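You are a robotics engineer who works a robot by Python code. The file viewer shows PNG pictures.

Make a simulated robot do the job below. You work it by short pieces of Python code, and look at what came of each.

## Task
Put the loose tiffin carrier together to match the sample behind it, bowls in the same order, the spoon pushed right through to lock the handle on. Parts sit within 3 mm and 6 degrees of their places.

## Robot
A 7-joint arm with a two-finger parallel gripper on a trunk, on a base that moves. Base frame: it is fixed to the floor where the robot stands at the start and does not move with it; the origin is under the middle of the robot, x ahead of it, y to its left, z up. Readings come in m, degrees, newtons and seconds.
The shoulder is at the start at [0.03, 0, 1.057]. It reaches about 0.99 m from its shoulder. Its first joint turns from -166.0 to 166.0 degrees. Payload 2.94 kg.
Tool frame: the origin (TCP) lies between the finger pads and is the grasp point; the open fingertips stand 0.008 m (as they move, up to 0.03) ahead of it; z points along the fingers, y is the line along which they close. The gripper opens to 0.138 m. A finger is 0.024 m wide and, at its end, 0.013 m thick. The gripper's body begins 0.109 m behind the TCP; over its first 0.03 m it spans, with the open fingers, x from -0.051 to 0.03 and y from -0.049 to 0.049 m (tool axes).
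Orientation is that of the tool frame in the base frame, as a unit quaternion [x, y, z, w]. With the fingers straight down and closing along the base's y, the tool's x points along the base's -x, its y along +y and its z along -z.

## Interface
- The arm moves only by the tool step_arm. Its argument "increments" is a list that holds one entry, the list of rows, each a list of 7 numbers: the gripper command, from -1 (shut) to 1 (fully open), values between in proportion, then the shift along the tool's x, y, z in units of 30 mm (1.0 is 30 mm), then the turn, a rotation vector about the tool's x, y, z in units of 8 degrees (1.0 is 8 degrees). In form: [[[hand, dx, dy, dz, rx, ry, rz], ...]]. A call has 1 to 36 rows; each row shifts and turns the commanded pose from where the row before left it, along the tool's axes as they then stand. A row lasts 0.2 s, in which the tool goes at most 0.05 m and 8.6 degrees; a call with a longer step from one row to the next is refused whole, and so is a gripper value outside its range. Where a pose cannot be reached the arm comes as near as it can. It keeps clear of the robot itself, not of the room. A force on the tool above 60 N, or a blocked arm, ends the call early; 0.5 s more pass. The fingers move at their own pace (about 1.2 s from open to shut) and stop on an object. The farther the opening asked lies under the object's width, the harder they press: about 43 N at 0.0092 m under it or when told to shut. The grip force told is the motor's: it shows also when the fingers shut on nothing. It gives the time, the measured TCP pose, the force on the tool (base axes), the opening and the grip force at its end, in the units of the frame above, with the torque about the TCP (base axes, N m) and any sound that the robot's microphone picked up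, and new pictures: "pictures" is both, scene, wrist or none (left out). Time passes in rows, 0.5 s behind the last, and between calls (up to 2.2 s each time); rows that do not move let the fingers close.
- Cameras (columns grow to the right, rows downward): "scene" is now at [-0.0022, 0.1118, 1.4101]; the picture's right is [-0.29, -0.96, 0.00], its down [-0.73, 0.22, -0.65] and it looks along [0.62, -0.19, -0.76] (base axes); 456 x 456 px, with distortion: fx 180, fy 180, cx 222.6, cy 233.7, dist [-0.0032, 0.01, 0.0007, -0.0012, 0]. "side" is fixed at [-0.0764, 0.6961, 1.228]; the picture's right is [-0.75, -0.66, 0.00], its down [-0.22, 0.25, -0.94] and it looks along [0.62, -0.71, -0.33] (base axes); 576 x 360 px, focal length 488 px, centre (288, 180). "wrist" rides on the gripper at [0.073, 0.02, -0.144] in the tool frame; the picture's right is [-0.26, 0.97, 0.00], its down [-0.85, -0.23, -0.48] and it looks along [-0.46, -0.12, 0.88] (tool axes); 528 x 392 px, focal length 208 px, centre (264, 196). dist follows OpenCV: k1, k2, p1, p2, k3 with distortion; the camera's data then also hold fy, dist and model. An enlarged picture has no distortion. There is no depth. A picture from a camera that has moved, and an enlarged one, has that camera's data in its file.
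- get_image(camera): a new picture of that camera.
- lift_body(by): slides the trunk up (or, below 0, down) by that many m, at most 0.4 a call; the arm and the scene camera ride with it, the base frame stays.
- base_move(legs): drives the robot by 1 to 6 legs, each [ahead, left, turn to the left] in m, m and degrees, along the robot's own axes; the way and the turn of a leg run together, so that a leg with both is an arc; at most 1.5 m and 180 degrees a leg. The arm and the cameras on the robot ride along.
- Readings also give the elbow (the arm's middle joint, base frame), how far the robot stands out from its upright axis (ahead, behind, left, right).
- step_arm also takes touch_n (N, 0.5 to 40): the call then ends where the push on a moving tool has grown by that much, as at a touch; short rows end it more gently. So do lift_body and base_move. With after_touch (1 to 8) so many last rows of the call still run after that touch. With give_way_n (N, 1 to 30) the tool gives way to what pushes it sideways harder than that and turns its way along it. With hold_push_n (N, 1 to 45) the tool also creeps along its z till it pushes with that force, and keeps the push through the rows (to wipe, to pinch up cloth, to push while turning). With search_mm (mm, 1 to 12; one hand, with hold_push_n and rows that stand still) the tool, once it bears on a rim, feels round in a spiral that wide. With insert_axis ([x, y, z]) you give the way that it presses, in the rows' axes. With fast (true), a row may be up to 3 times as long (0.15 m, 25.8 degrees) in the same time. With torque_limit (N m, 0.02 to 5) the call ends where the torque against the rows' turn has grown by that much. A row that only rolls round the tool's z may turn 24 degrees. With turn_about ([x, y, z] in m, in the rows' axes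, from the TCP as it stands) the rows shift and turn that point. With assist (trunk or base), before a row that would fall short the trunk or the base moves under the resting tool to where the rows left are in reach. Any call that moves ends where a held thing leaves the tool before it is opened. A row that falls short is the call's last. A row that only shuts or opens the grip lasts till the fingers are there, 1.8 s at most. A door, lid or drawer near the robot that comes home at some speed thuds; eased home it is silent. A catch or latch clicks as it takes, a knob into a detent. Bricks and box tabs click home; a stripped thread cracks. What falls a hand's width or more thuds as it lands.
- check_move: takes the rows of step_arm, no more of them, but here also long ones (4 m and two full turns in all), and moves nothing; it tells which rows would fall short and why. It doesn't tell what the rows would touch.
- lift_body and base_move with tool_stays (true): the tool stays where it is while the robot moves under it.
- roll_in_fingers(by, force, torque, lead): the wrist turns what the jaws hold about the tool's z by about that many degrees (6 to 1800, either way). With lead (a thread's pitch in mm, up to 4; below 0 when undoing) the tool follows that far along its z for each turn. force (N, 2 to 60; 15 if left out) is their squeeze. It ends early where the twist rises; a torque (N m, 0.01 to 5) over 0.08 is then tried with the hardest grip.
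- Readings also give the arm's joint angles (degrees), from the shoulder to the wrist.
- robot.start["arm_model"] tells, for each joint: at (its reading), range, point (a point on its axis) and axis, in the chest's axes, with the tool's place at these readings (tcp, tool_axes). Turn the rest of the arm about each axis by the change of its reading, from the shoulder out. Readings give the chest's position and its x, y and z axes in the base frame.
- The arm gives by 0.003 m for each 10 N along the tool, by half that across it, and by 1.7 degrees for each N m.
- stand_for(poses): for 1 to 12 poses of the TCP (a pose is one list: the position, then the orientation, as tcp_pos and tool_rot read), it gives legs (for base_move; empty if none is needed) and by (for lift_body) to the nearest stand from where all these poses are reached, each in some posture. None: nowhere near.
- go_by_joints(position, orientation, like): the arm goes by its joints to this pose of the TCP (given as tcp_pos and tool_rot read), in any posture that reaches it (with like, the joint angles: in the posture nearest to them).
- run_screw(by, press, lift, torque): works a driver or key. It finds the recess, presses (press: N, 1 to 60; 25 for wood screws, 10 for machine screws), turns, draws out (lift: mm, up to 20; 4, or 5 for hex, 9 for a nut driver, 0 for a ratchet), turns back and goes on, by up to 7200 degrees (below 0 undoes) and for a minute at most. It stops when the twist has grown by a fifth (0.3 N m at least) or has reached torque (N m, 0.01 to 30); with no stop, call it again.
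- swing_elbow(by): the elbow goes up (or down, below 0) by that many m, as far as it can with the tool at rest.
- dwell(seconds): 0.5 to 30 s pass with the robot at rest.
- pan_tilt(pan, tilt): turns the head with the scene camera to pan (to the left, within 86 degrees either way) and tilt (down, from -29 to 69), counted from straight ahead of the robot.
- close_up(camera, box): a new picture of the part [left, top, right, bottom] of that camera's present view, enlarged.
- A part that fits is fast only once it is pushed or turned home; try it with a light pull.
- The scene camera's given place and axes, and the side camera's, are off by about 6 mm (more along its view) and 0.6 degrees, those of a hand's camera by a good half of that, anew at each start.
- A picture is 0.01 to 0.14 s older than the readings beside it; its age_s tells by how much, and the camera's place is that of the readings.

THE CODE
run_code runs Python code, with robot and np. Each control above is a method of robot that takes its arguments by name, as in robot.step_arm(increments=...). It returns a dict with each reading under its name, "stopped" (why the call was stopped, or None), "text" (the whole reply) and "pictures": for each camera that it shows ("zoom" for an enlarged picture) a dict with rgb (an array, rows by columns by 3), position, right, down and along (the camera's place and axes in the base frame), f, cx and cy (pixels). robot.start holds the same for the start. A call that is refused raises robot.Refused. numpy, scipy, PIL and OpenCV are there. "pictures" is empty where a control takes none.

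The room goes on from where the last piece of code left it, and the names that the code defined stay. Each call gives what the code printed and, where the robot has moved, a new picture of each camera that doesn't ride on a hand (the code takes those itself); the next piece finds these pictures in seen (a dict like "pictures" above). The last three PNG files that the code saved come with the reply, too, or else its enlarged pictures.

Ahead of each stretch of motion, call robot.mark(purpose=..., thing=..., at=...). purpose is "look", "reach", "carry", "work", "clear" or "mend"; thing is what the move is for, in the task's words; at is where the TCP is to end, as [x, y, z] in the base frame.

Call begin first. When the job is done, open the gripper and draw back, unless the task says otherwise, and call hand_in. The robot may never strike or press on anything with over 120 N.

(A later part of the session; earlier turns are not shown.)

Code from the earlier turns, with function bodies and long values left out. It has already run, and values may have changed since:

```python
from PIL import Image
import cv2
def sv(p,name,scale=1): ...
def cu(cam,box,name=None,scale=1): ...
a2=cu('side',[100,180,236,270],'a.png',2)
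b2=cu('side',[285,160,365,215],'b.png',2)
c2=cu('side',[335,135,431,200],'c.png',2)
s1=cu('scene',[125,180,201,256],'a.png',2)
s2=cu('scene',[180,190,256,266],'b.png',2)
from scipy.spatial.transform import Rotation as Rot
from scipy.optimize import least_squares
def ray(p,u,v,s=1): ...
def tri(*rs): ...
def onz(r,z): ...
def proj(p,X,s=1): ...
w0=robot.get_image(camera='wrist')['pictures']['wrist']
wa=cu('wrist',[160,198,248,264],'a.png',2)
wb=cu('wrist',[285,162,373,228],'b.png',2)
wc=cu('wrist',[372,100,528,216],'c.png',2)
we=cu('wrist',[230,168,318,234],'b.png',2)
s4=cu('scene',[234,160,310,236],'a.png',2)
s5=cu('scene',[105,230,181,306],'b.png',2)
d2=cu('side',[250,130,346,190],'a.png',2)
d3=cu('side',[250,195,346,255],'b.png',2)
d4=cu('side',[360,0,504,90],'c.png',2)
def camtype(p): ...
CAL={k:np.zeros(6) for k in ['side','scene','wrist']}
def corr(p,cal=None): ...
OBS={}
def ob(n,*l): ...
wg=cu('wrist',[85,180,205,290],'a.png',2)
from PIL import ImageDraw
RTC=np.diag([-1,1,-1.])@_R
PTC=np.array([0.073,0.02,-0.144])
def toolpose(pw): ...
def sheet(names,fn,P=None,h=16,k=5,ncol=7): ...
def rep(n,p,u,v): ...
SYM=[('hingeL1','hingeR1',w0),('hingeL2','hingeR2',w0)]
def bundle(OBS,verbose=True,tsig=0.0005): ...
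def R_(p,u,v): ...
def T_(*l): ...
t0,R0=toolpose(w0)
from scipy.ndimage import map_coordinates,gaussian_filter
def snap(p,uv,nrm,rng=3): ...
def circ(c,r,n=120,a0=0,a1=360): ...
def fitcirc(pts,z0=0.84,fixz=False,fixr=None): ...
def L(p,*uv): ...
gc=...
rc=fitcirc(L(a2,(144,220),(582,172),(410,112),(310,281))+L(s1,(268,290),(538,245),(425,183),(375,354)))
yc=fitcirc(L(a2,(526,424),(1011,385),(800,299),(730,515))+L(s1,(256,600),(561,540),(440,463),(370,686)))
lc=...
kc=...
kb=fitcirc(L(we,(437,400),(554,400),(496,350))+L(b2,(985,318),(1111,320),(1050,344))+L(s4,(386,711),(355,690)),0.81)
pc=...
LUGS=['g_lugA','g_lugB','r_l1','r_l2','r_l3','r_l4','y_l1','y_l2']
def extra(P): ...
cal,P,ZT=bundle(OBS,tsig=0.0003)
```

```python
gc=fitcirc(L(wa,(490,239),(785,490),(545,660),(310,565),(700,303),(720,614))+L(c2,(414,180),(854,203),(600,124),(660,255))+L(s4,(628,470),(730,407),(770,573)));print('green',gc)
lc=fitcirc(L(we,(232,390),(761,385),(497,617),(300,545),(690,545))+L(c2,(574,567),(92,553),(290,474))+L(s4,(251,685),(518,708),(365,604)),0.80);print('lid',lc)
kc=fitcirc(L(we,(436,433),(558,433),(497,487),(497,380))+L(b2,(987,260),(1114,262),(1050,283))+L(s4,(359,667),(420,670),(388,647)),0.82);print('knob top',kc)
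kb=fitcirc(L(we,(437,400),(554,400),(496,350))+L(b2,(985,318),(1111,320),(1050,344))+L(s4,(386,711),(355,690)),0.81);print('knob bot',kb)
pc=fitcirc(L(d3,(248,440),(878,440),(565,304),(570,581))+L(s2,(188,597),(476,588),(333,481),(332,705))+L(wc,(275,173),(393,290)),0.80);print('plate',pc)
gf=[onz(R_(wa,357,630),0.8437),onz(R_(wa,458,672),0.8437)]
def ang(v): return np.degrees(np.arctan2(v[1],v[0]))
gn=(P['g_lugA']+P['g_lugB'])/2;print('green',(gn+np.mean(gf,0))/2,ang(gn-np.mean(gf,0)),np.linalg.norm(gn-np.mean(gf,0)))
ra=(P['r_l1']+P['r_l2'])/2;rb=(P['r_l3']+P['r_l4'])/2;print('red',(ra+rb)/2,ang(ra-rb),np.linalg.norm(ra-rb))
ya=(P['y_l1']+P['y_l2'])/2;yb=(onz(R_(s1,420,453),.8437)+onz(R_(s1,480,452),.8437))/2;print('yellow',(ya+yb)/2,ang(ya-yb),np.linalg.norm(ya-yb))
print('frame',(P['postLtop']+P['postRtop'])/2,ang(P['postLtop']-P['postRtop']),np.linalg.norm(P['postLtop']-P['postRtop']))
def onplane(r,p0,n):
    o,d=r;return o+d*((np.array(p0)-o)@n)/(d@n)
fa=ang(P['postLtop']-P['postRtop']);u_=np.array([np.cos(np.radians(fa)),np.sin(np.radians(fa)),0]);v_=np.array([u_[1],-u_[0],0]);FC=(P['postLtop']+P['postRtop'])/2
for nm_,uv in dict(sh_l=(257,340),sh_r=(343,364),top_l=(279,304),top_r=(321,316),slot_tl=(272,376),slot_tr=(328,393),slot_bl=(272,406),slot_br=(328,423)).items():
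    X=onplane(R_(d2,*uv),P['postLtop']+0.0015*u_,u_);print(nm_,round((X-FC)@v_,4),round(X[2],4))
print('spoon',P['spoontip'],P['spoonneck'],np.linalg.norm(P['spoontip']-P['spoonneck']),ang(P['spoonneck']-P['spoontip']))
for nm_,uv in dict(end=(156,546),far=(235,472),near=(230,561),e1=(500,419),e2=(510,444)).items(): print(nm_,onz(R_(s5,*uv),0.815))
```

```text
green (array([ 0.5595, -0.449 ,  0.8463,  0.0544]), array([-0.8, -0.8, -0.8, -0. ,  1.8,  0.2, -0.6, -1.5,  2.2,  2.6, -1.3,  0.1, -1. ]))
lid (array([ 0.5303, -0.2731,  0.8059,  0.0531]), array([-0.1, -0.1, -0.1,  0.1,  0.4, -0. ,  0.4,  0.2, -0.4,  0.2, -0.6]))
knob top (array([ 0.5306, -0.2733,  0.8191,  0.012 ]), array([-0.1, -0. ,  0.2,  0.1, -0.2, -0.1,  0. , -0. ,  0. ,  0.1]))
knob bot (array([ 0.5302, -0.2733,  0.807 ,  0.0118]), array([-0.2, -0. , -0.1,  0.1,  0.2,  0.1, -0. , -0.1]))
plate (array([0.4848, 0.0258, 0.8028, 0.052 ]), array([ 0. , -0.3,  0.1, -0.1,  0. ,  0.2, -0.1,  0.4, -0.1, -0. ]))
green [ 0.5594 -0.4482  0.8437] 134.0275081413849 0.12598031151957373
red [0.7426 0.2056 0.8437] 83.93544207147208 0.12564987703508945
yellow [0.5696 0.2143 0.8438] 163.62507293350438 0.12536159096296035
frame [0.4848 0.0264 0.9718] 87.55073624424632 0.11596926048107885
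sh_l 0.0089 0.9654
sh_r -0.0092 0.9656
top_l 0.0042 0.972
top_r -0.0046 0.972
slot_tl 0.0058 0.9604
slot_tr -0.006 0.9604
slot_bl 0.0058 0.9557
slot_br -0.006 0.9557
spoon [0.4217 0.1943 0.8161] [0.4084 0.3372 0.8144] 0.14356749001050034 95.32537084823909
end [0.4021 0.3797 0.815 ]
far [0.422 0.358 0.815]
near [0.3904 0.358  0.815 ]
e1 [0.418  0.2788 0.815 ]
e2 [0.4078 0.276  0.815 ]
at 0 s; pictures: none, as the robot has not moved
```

```python
def Rz(a):
    a=np.radians(a);x=np.array([np.cos(a),np.sin(a),0]);z=np.array([0,0,-1.]);return np.stack([x,np.cross(z,x),z],1)
def pose(p,a): return [*map(float,p),*map(float,Rot.from_matrix(Rz(a)).as_quat())]
PS=dict(g=pose((0.5594,-0.4482,0.848),134),gu=pose((0.5594,-0.4482,0.91),134),fu=pose((0.4848,0.026,1.05),87.5),fd=pose((0.4848,0.026,0.85),87.5),
 r=pose((0.7426,0.2056,0.848),84),ru=pose((0.7426,0.2056,0.93),84),y=pose((0.5696,0.2143,0.848),163.6),h=pose((0.4848,0.026,1.08),87.5),
 s=pose((0.406,0.358,0.838),95.3),si=pose((0.475,-0.22,0.98),267.5),se=pose((0.48,-0.06,0.98),267.5))
for k,v in PS.items(): print(k,robot.stand_for(poses=[v])['text'])
print(robot.stand_for(poses=list(PS.values()))['text'])
print('table edge',onz(R_(s5,0,778),0.8),onz(R_(s5,912,483),0.8),onz(R_(wg,172,179),0.8))
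print('green rack',T_((a2,645,92),(s1,767,137)),T_((a2,52,240),(s1,322,197)),T_((a2,22,3),(s1,291,63)))
e=cu('side',[380,150,576,360],'a.png',2)
e=cu('scene',[150,250,356,456],'b.png',2)
```

```text
g legs: [[0.075, -0.15, 0.0]]
by: 0.0
gu legs: [[0.075, -0.15, 0.0]]
by: 0.0
fu legs: []
by: 0.0
fd legs: []
by: 0.0
r legs: [[0.15, 0.15, 0.0]]
by: 0.0
ru legs: [[0.225, 0.0, 0.0]]
by: 0.0
y legs: [[0.075, 0.0, 0.0]]
by: 0.0
h legs: []
by: 0.0
s legs: []
by: 0.0
si legs: []
by: 0.0
se legs: []
by: 0.0
legs: [[0.225, 0.0, 0.0]]
by: -0.1
table edge [0.3468 0.4242 0.8   ] [0.3671 0.1585 0.8   ] [ 0.4322 -0.6938  0.8   ]
green rack (array([0.8499, 0.0448, 0.7997]), [0.0007559261664349907, 0.0007559261664347932]) (array([0.8378, 0.2418, 0.8179]), [0.000234964438368066, 0.00023496443836818845]) (array([0.8468, 0.2364, 0.8802]), [9.390764946198542e-05, 9.390764946212359e-05])
at 0 s; pictures: scene, side, a.png, b.png
```

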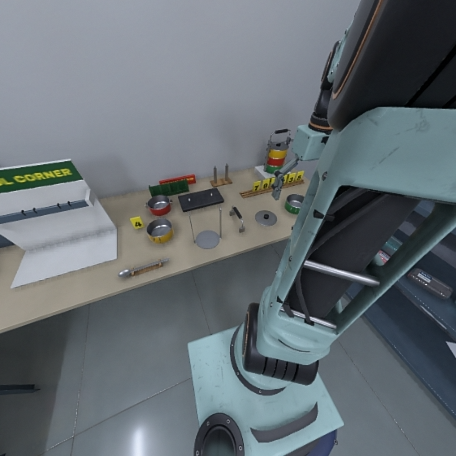

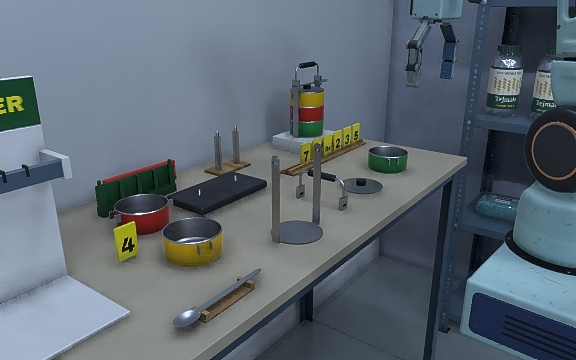

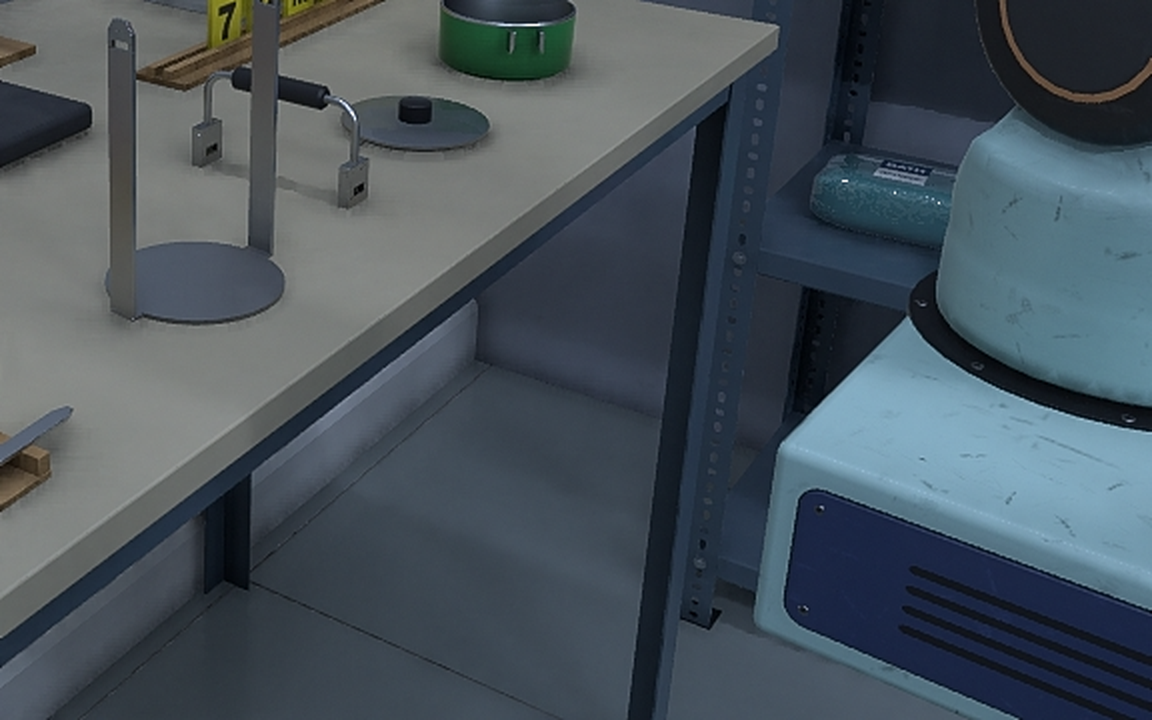

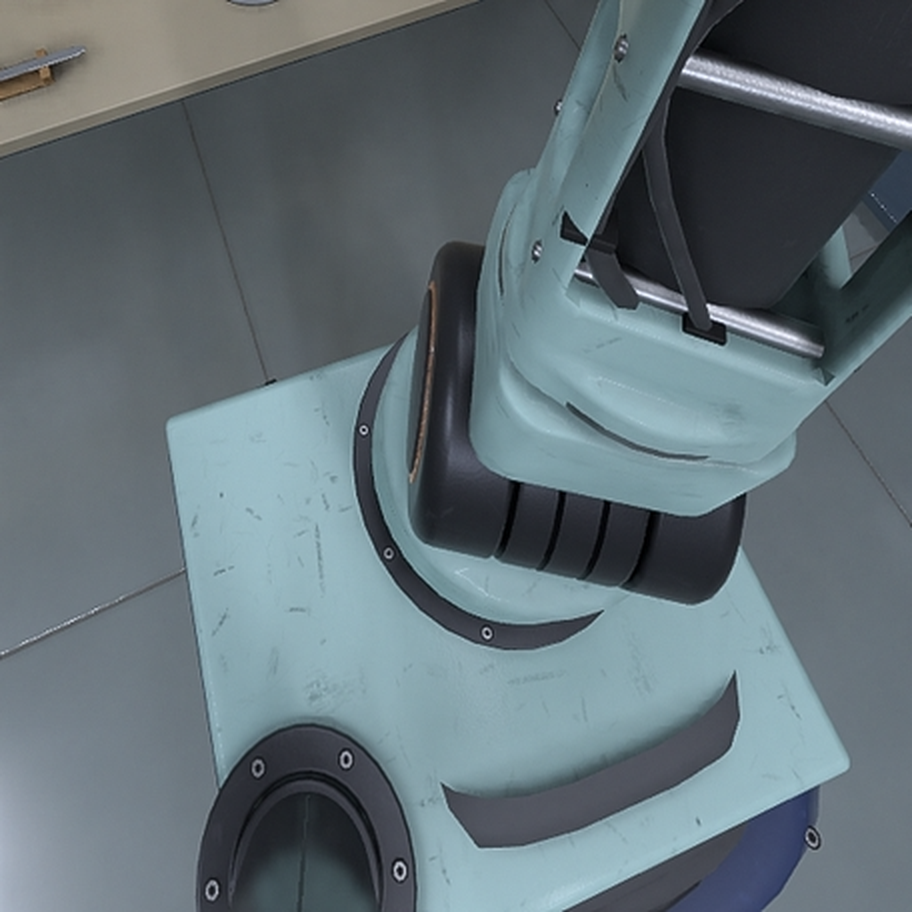

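```python
def rows_between(p0,R0,p1,R1,g):
    d=R0.T@(np.array(p1)-p0)/0.03; r=np.degrees(Rot.from_matrix(R0.T@R1).as_rotvec())/8
    return [float(g),*map(float,d),*map(float,r)]
for k,v in PS.items():
    r=robot.check_move(increments=[[rows_between(t0,R0,v[:3],Rot.from_quat(v[3:]).as_matrix(),1)]]);print(k,r['text'])
for dx in (0.08,0.1,0.12,0.15,0.18):
    r=robot.check_move(increments=[[rows_between(t0,R0,(0.7426-dx,0.2056,0.93),Rz(84),1)]]);print(dx,r['text'])
print('chest corner',onz(ray(corr(e),167/2,420/2),0.917),onz(ray(corr(e),850/2,770/2),0.917))
```

```text
g every row is in reach
gu every row is in reach
fu every row is in reach
fd every row is in reach
r would fall short: row 1 (row 1: the arm is stretched; short by 0.042 m and 6.0 degrees; no clear posture reaches the last pose from here; it does with the base 0.1 m ahead and 0.0 to the left; it does with the tool turned by [19.0, -23.0, 0.0] degrees about the base axes; with assist the robot looks for a place from which the rows are in reach)
ru would fall short: row 1 (row 1: the arm is stretched; short by 0.057 m and 9.0 degrees; no clear posture reaches the last pose from here; it does with the base 0.1 m ahead and 0.0 to the left; it does with the tool turned by [19.0, -23.0, 0.0] degrees about the base axes; with assist the robot looks for a place from which the rows are in reach)
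y every row is in reach
h every row is in reach
s every row is in reach
si every row is in reach
se every row is in reach
0.08 every row is in reach
0.1 every row is in reach
0.12 every row is in reach
0.15 every row is in reach
0.18 every row is in reach
chest corner [0.0975 0.1613 0.917 ] [-0.1175 -0.0993  0.917 ]
at 0 s; pictures: scene, side
```

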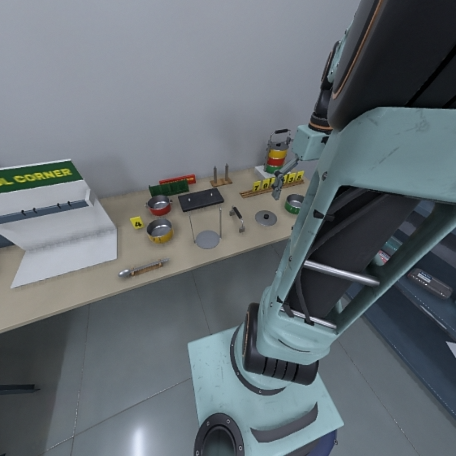

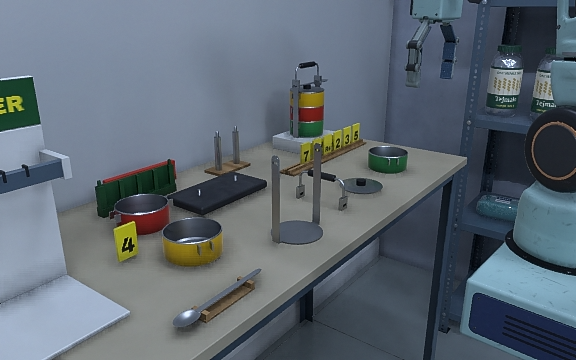

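```python
PS['s2']=pose((0.406,0.358,0.838),275.3);PS['su']=pose((0.406,0.358,1.05),95.3);PS['su2']=pose((0.406,0.358,1.05),275.3);PS['si2']=pose((0.475,-0.22,0.98),87.5)
for k,v in PS.items():
    r=robot.check_move(increments=[[rows_between(t0,R0,np.array(v[:3])-[0.11,0,0],Rot.from_quat(v[3:]).as_matrix(),1)]]);print(k,r['text'])
```

```text
g every row is in reach
gu every row is in reach
fu every row is in reach
fd every row is in reach
r every row is in reach
ru every row is in reach
y every row is in reach
h every row is in reach
s every row is in reach
si every row is in reach
se every row is in reach
s2 every row is in reach
su every row is in reach
su2 every row is in reach
si2 every row is in reach
at 0 s; pictures: scene, side
```

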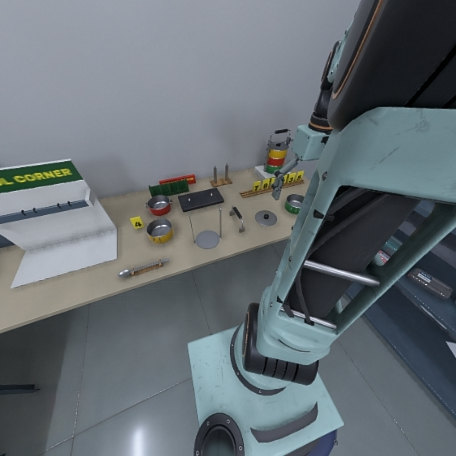

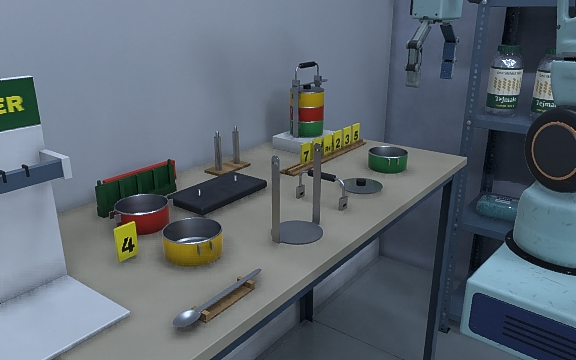

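```python
robot.mark(purpose='reach',thing='green bowl',at=[0.5594,-0.4482,0.85])
r=robot.base_move(legs=[[0.11,0,0]]);print(r['text'])
w1=robot.get_image(camera='wrist')['pictures']['wrist'];print(toolpose(w1))
sv(w1,'a.png',2)
LOG=[(robot.start,w0),(r,w1)]
```

```text
t: 1.4
tcp_pos: [0.4714, -0.2405, 1.085]
tool_rot: [0.0, 1.0, 0.0, 0.0]
contact_force: [0.8, -0.4, 0.3]
moment: [-0.01, 0.03, 0.03]
gripper_width: 0.138
gripper_force: 0.0
joint angles: [27.1, 4.3, -9.4, 100.5, 0.7, 75.3, -36.7]
elbow: [0.1913, -0.0315, 1.4105]
trunk travel left (down, up): [-0.277, 0.177]
robot x, y, heading: [0.1078, 0.0007, 0.3]
stands out: [0.411, 0.283, 0.283, 0.333]
chest position: [0.1115, -0.0006, 1.0564]
chest axes: [[1.0, 0.0, -0.0002], [0.0, 1.0, 0.0], [0.0002, 0.0, 1.0]]
head pan, tilt: [-16.6, 49.6]
(array([ 0.472 , -0.2404,  1.0849]), array([[-1.    ,  0.0003, -0.0012],
       [ 0.0003,  1.    , -0.0002],
       [ 0.0012, -0.0002, -1.    ]]))
at 1 s; pictures: scene, side, a.png
```

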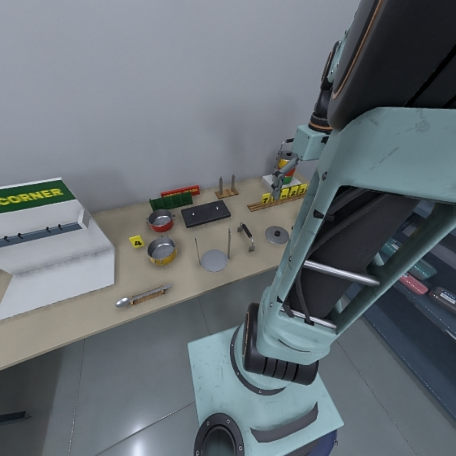

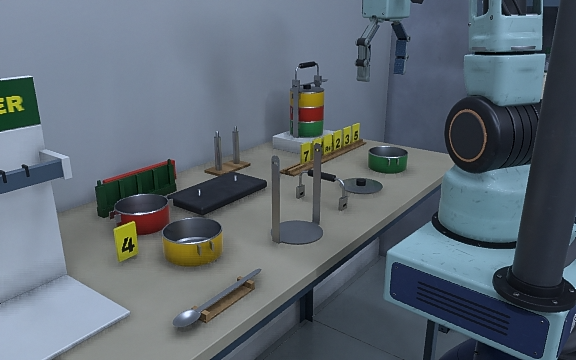

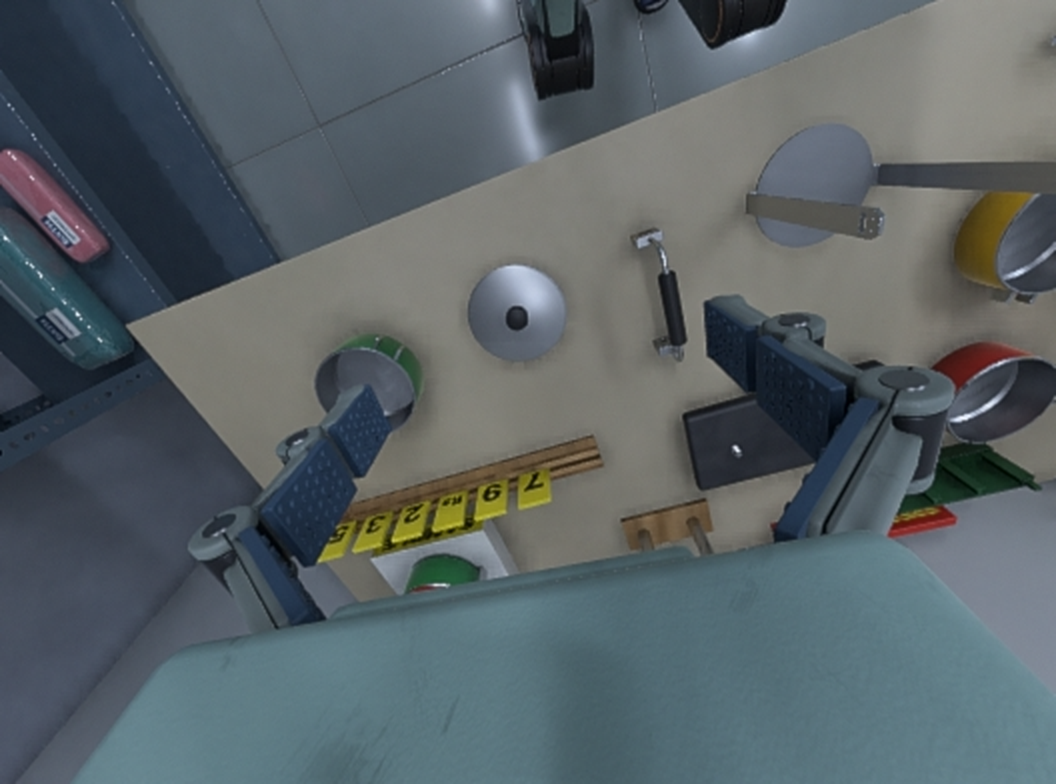

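```python
BOX={'side':(96,60),'scene':(76,76),'wrist':(88,65)}
def zoomat(cam,X,full=None,k=1):
    full=full or robot.get_image(camera=cam)['pictures'][cam]
    u,v=proj(corr(full),X)[0];H,W=full['rgb'].shape[:2];w,h=BOX[cam];w=int(w*k);h=int(h*k)
    if not(0<u<W and 0<v<H): return None
    l=int(np.clip(round(u-w/2),0,W-w));t=int(np.clip(round(v-h/2),0,H-h))
    return cu(cam,[l,t,l+w,t+h])
def probe(items,fn,h=16,k=5,ncol=7,gain=1.4):
    global PR
    PR=[];tiles=[];full={};zs=[]
    for cam,n in items:
        if cam not in full: full[cam]=robot.get_image(camera=cam)['pictures'][cam]
        p=None
        for q in zs:
            if camtype(q)==cam:
                u,v=proj(corr(q),P[n])[0];H,W=q['rgb'].shape[:2]
                if 20<u<W-20 and 20<v<H-20: p=q
        if p is None:
            p=zoomat(cam,P[n],full[cam])
            if p is None: continue
            zs.append(p)
        u,v=proj(corr(p),P[n])[0]
        M=np.array([[k,0,h*k-(u-0.5)*k-0.5],[0,k,h*k-(v-0.5)*k-0.5]],float)
        t=cv2.warpAffine(np.asarray(p['rgb']),M,(2*h*k,2*h*k),flags=cv2.INTER_CUBIC)
        im=Image.fromarray(np.clip(t*gain,0,255).astype(np.uint8));d=ImageDraw.Draw(im);c0=h*k
        d.ellipse([c0-2,c0-2,c0+2,c0+2],fill=(255,0,0));d.text((2,2),'%d %s %s'%(len(PR),n,cam),fill=(255,255,0));tiles.append(im)
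        PR.append((n,p,u,v,h,k,ncol))
    W=2*h*k;S=Image.new('RGB',(W*ncol,W*((len(tiles)+ncol-1)//ncol)))
    for i,t in enumerate(tiles): S.paste(t,(W*(i%ncol),W*(i//ncol)))
    S.save(fn)
def accept(*xy):
    h,k,ncol=PR[0][4:];W=2*h*k
    for x,y in xy:
        i=int(y//W)*ncol+int(x//W);n,p,u,v=PR[i][:4]
        OBS.setdefault(n,[]).append((p,u+(x%W-h*k)/k,v+(y%W-h*k)/k))
probe([('wrist',n) for n in ['T_rail_fl','rail_fl_top','7tr','7tl','5tr','h_n_tfl','h_n_tfr','h_n_tbl','h_f_tfr','g_lugA','g_lugB','postRtop','r_l3','r_l4']]+
      [('scene',n) for n in ['T_rail_fl','7tr','7tl','h_n_tfl','h_n_tfr','4bl','4br','T_rest_fl','T_rest_fr','postLtop','postRtop','r_l1','r_l2','r_l3','r_l4','y_l1','y_l2','postLfoot']],'a.png')
```

```text
at 1 s; pictures: a.png
```

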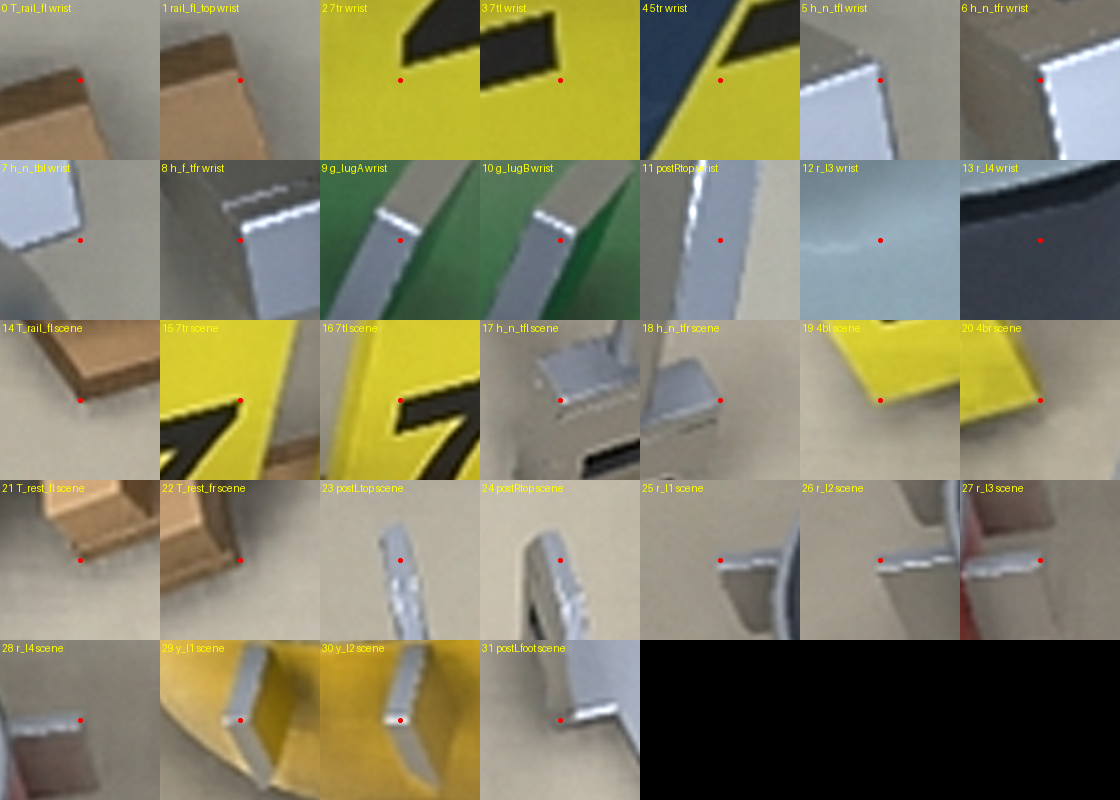

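```python
CMD=dict(p=np.array([0.4714,-0.2402,1.0853]),R=Rz(180),g=1.0,a=180.)
def G(w): return float(np.clip(2*w/0.138-1,-1,1))
def plan(wps,v=0.04,w=7.5,blend=0.04,ease=(2,2)):
    # wps: (pos, azimuth of tool x, grip); corners rounded, speed eased at both ends
    Q=[np.r_[CMD['p'],CMD['a'],CMD['g']]]+[np.r_[p,a_,g] for p,a_,g in wps]
    bl=blend if np.ndim(blend) else [blend]*len(Q)
    pts=[Q[0]]
    for i in range(1,len(Q)-1):
        la=np.linalg.norm((Q[i]-Q[i-1])[:3])+1e-9;lb=np.linalg.norm((Q[i+1]-Q[i])[:3])+1e-9
        A=Q[i]+(Q[i-1]-Q[i])*min(bl[i-1]/la,0.5 if i>1 else 0.9);B=Q[i]+(Q[i+1]-Q[i])*min(bl[i-1]/lb,0.5 if i<len(Q)-2 else 0.9)
        pts+=[(1-s)**2*A+2*s*(1-s)*Q[i]+s*s*B for s in np.linspace(0,1,15)]
    pts=np.array(pts+[Q[-1]]);d=np.diff(pts,axis=0)
    S=np.r_[0,np.cumsum(np.maximum(np.linalg.norm(d[:,:3],axis=1)/v,np.abs(d[:,3])/w)+1e-9)]
    n=1
    while True:
        i=np.arange(n);sp=np.minimum(1,np.minimum((i+1)/(ease[0]+1),(n-i)/(ease[1]+1)))
        if sp.sum()>=S[-1]: break
        n+=1
    s=np.cumsum(sp)/sp.sum()*S[-1]
    X=np.stack([np.interp(s,S,pts[:,j]) for j in range(5)],1)
    return [(x[:3],Rz(x[3]),x[4],x[3]) for x in X]
def torows(tr):
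    p,R=CMD['p'],CMD['R'];rows=[]
    for q,Rq,g,a_ in tr: rows.append(rows_between(p,R,q,Rq,g));p,R=np.array(q),Rq
    return rows
def hold(n,g=None,last=None):
    p,R,g0,a_=last or (CMD['p'],CMD['R'],CMD['g'],CMD['a'])
    return [(p,R,g0 if g is None else g,a_)]*n
def report(r):
    global WL
    WL=robot.get_image(camera='wrist')['pictures']['wrist'];tw,Rw=toolpose(WL);Rr=Rot.from_quat(r['tool_rot']).as_matrix()
    LOG.append((r,WL,dict(CMD)))
    print('t',r['t'],'stopped',r['stopped'],'| F',r['contact_force'],'M',r['moment'],'| grip',r['gripper_width'],r['gripper_force'],'| j',r['joint angles'],'chest',r['chest position'])
    print(' cmd',CMD['p'],round(CMD['a'],2),'read-cmd mm',np.round((r['tcp_pos']-CMD['p'])*1000,1),'cam-cmd',np.round((tw-CMD['p'])*1000,1),
      'rot',np.round(np.degrees(Rot.from_matrix(Rr@CMD['R'].T).as_rotvec()),2),np.round(np.degrees(Rot.from_matrix(Rw@CMD['R'].T).as_rotvec()),2))
    ex={k:v for k,v in r.items() if k not in robot.start}
    if ex: print(' extra',ex)
def run(tr,check=True,**kw):
    rows=torows(tr);assert len(rows)<=36,len(rows)
    if check:
        ck=robot.check_move(increments=[rows])['text']
        assert 'every row' in ck,ck
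    r=robot.step_arm(increments=[rows],**kw)
    p,R,g,a_=tr[-1];CMD.update(p=np.array(p),R=R,g=g,a=a_)
    report(r);return r
GB=np.array([0.5594,-0.4482,0.851])
robot.mark(purpose='reach',thing='green bowl',at=GB.tolist())
tr=plan([(GB+[0,0,0.08],134,1),(GB,134,1)],blend=0.05);print(len(tr))
r=run(tr)
sv(WL,'a.png',2)
e=zoomat('side',GB,k=1.3);sv(e,'b.png',2)
```

```text
11
t 4.0 stopped None | F [0.1, 0.2, -0.5] M [-0.03, -0.01, 0.0] | grip 0.138 0.1 | j [37.7, 49.7, -16.3, 71.5, 14.1, 60.7, -9.3] chest [0.1119, -0.0006, 1.0564]
 cmd [ 0.5594 -0.4482  0.851 ] 134.0 read-cmd mm [-0.3  0.   0. ] cam-cmd [ 0.4 -2.2 -0.1] rot [-0.11  0.04 -0.05] [-0.03  0.1  -0.17]
 extra {"joints allow a turn about the tool's z of": [200.0, -200.0]}
at 4 s; pictures: scene, side, a.png, b.png
```

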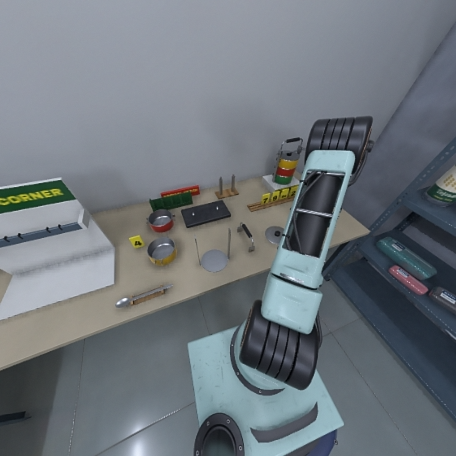

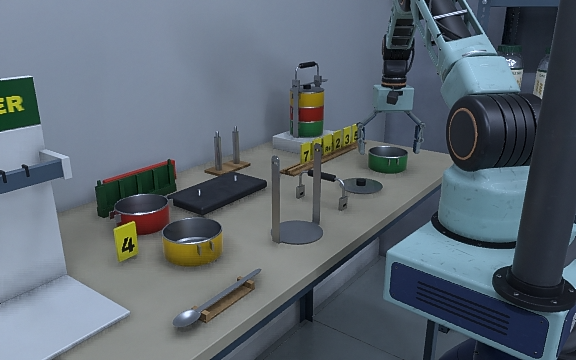

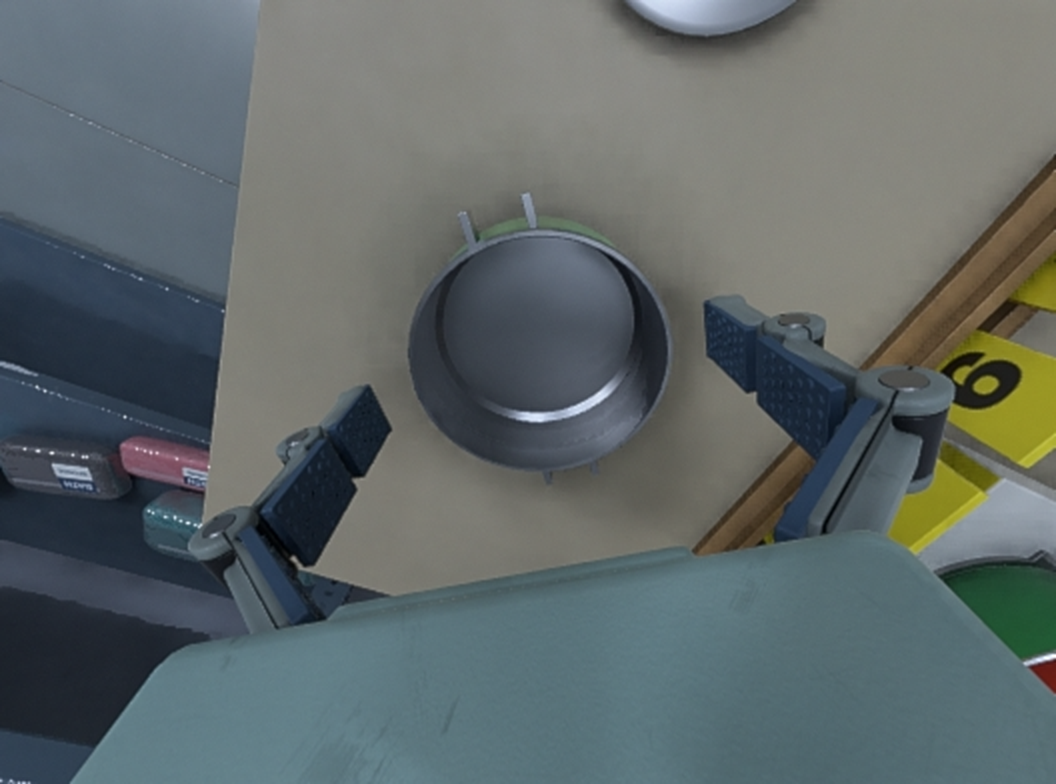

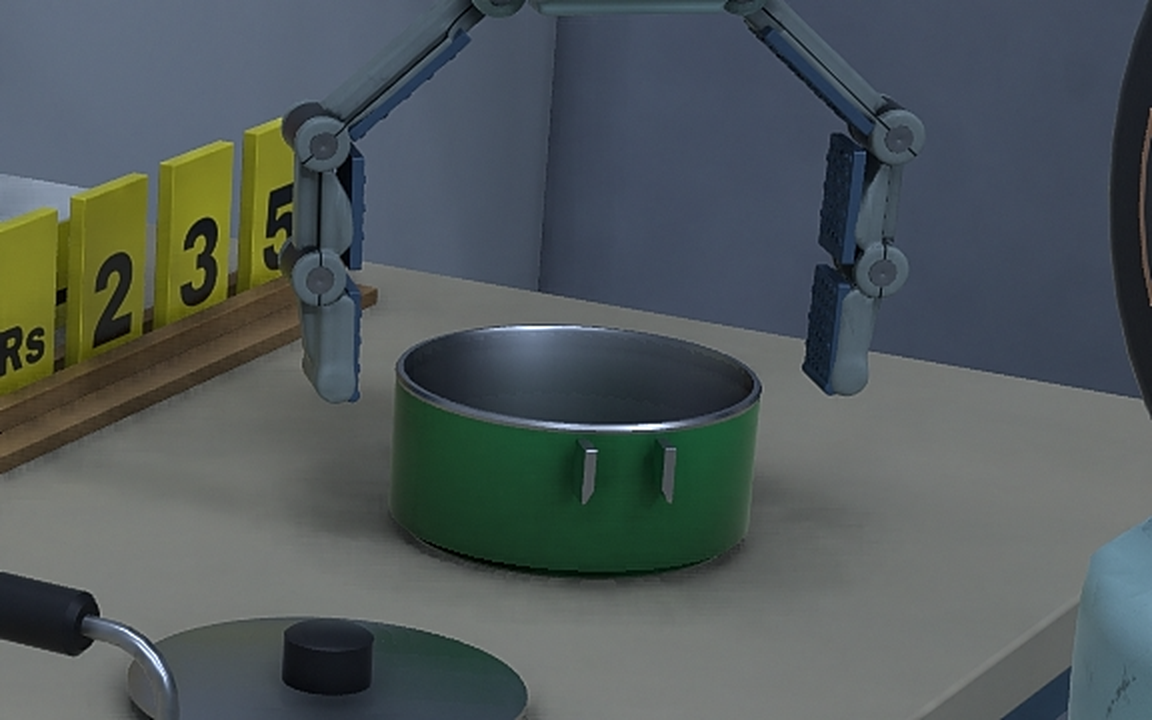

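```python
def wcam(p,t=np.zeros(3),R=np.eye(3)):
    # calibrated wrist camera for tool pose (t,R); default: in the tool frame
    q=dict(p);q['_R']=R@RTC;q['position']=t+R@PTC
    return corr(q)
def az(a): a=np.radians(a);return np.array([np.cos(a),np.sin(a),0])
def seg(a_,b_,n=8): return np.linspace(np.array(a_,float),np.array(b_,float),n)
def bowl_wire():
    # origin at rim centre, x along the lugs, z up
    W=[circ((0,0,0),0.053)]
    for sx in(1,-1):
        for sy in(1,-1):
            y0,y1=sy*0.0102,sy*0.0127;z=-0.0033
            W+=[seg((sx*.054,y0,z),(sx*.063,y0,z)),seg((sx*.054,y1,z),(sx*.063,y1,z)),seg((sx*.063,y0,z),(sx*.063,y1,z),4)]
    return W
def place(W,t,R): return [w@R.T+t for w in W]
def Y(a): return Rot.from_euler('z',a,degrees=True).as_matrix()
def overlay(c_,W,fn=None,s=2,col=(255,0,0),gain=1.0):
    im=Image.fromarray(np.clip(np.asarray(c_['rgb'])*gain,0,255).astype(np.uint8));im=im.resize((im.width*s,im.height*s),Image.LANCZOS);d=ImageDraw.Draw(im)
    for w in W:
        if ((w-c_['position'])@c_['along']).min()>0.01: d.line([tuple(q-0.5) for q in proj(c_,w,s)],fill=col)
    if fn: im.save(fn)
    return im
wz=cu('wrist',[165,90,375,246])
overlay(wcam(wz,CMD['p'],CMD['R']),place(bowl_wire(),[0.5594,-0.4482,0.847],Y(134)),'a.png')
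HT={n:(P[n]-t0)@R0 for n in ['hingeL1','hingeL2','hingeR1','hingeR2','scr1','scr2']};print(HT)
for n in list(HT)[:4]: print(n,proj(corr(e),CMD['p']+CMD['R']@HT[n],2))
print(e['f']*2/1.35,'px per m')
```

```text
{'hingeL1': array([ 0.0135,  0.0843, -0.0695]), 'hingeL2': array([ 0.0138,  0.0829, -0.0299]), 'hingeR1': array([ 0.0135, -0.0842, -0.0697]), 'hingeR2': array([ 0.0139, -0.0829, -0.0299]), 'scr1': array([-0.0208,  0.047 , -0.1227]), 'scr2': array([ 0.021 ,  0.047 , -0.1227])}
hingeL1 [[316.7598 146.3622]]
hingeL2 [[314.6359 280.3649]]
hingeR1 [[895.9794 140.1175]]
hingeR2 [[878.9458 274.1637]]
3334.5185185185187 px per m
at 4 s; pictures: a.png
```

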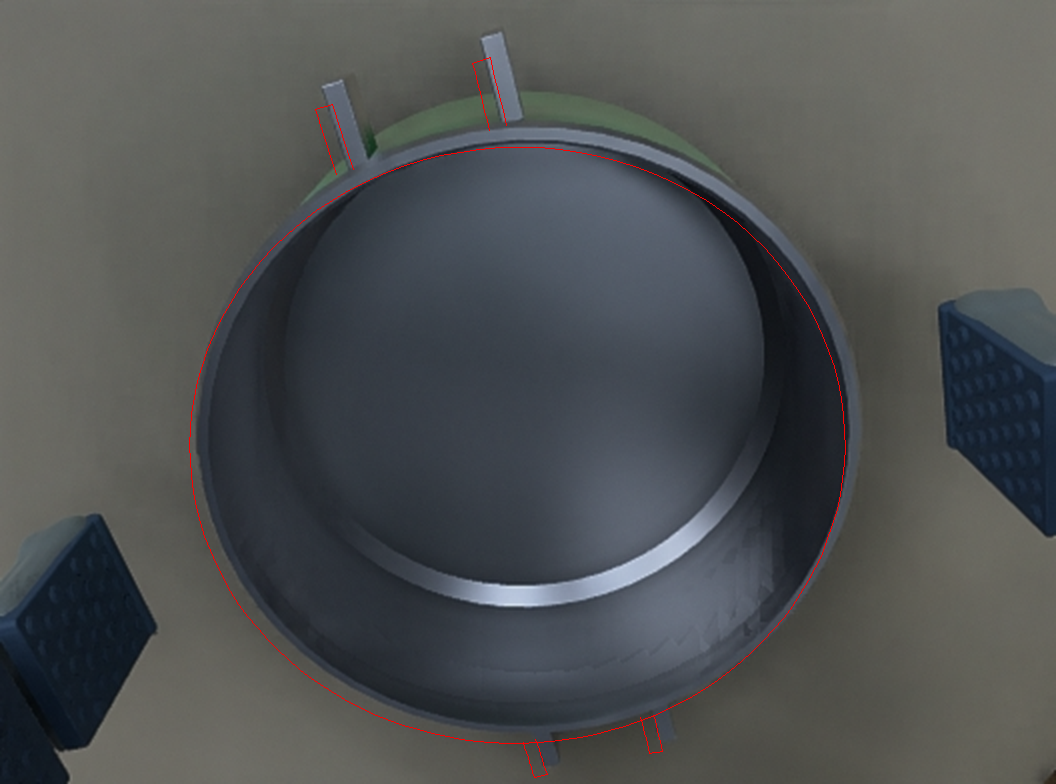

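```python
overlay(corr(wz),place(bowl_wire(),[0.5594,-0.4482,0.847],Y(134)),'a.png')
w2=WL
t2,R2=toolpose(w2)
for n in HT: P['2'+n]=t2+R2@HT[n]
probe([('side','2'+n) for n in list(HT)[:4]]+[('wrist',n) for n in ['g_lugA','g_lugB','7tr']],'b.png')
e1=cu('wrist',[430,150,528,240],'c.png',2)
```

```text
at 4 s; pictures: a.png, b.png, c.png
```

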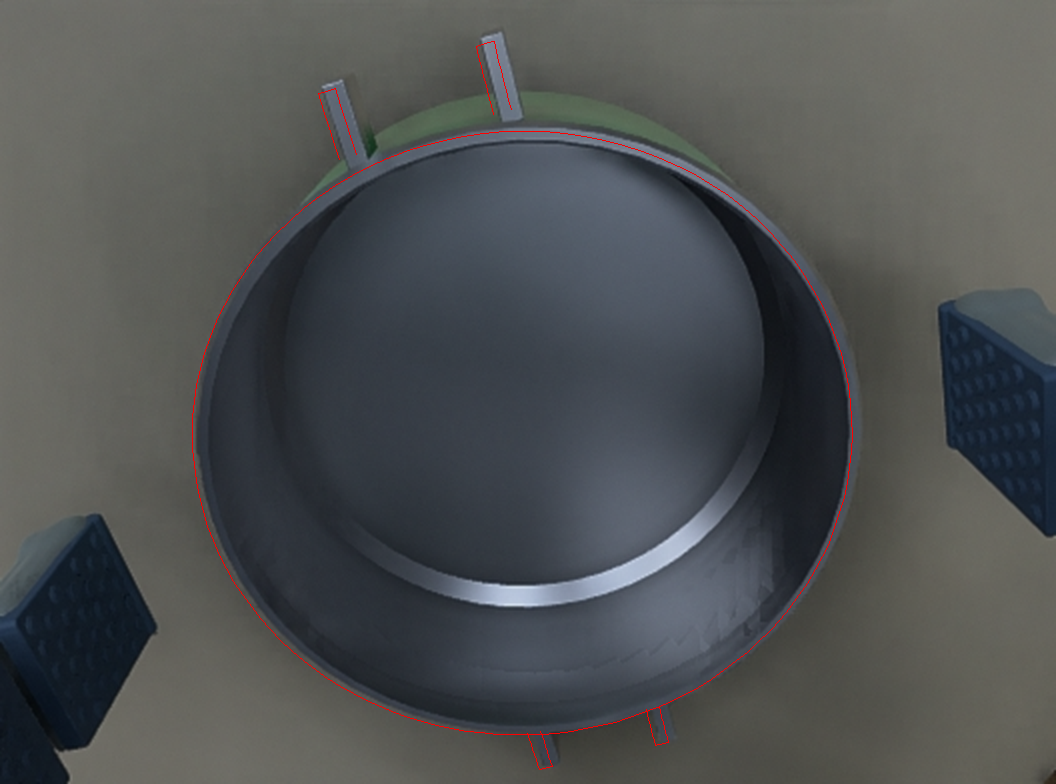

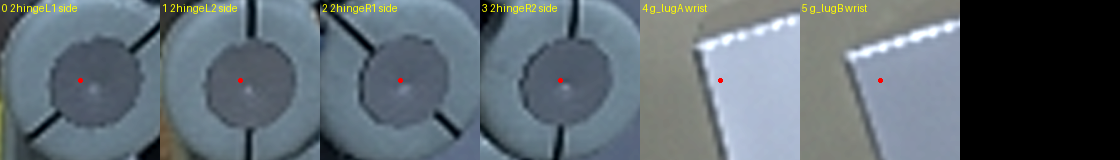

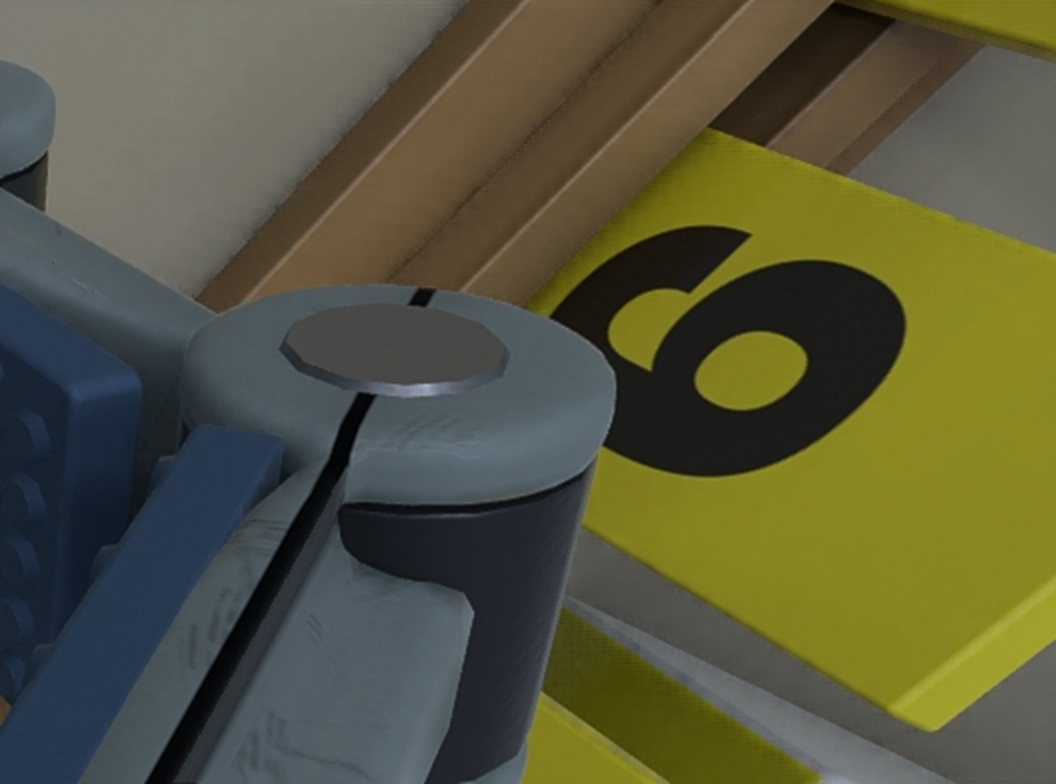

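```python
tgt=CMD['p']+CMD['R']@np.array([0.0028,0.0009,0])
robot.mark(purpose='reach',thing='green bowl',at=tgt.tolist())
tr=[(tgt,CMD['R'],G(0.118),134.)];tr+=hold(1,G(0.096),tr[-1])
r=run(tr)
def fitwire(views,wire,mk,x0,rngs=(12,6,3,2),prior=None,skip=None,verbose=True):
    # views: calibrated cameras; mk(x)->(t,R); edge-based pose fit
    x=np.array(x0,float)
    for rng in rngs:
        W=place(wire,*mk(x));data=[]
        for vi,c_ in enumerate(views):
            for wi,(w,wl) in enumerate(zip(W,wire)):
                if skip and skip(vi,wi): continue
                uv=proj(c_,w);tg=np.gradient(uv,axis=0);tg/=np.linalg.norm(tg,axis=1)[:,None]+1e-9;nr=np.stack([-tg[:,1],tg[:,0]],1)
                q,ok=snap(c_,uv,nr,rng);ok[0]=ok[-1]=False
                if ok.any(): data.append((c_,wl[ok],q[ok],nr[ok]))
        def f(x):
            t,R=mk(x);o=[((proj(c_,wl@R.T+t)-q)*nr).sum(1) for c_,wl,q,nr in data]
            if prior is not None: o.append((x-x0)/prior)
            return np.concatenate(o)
        s=least_squares(f,x,loss='cauchy',f_scale=max(0.5,rng/4),x_scale='jac');x=s.x
    if verbose: print('fit',x,'n',len(s.fun),'median px',np.round(np.median(np.abs(s.fun)),2))
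    return x
wz=cu('wrist',[165,90,375,246])
FLIP=np.diag([1,-1,-1.])
mkb=lambda x:(x[:3],Rot.from_rotvec(np.radians(x[3:6])).as_matrix()@FLIP)
xb=fitwire([wcam(wz)],bowl_wire(),mkb,[0,0,0.004,0,0,0],rngs=(4,3,2),prior=[.002,.002,.002,.3,.3,2])
overlay(wcam(wz),place(bowl_wire(),*mkb(xb)),'a.png')
e=zoomat('side',GB,k=1.3);sv(e,'b.png',2)
```

```text
t 4.9 stopped None | F [0.1, -0.3, -0.2] M [-0.03, -0.03, -0.02] | grip 0.1063 41.3 | j [37.3, 49.0, -16.3, 72.6, 14.1, 60.2, -9.2] chest [0.1119, -0.0006, 1.0564]
 cmd [ 0.5581 -0.4456  0.851 ] 134.0 read-cmd mm [ 0.1  1.1 -0.1] cam-cmd [ 0.1 -1.1  1.6] rot [-0.15 -0.06 -0.05] [-0.12  0.04 -0.22]
 extra {"joints allow a turn about the tool's z of": [200.0, -200.0]}
fit [-0.0005  0.      0.0047  1.2899  0.7892 -0.1745] n 163 median px 0.57
at 5 s; pictures: scene, side, a.png, b.png
```

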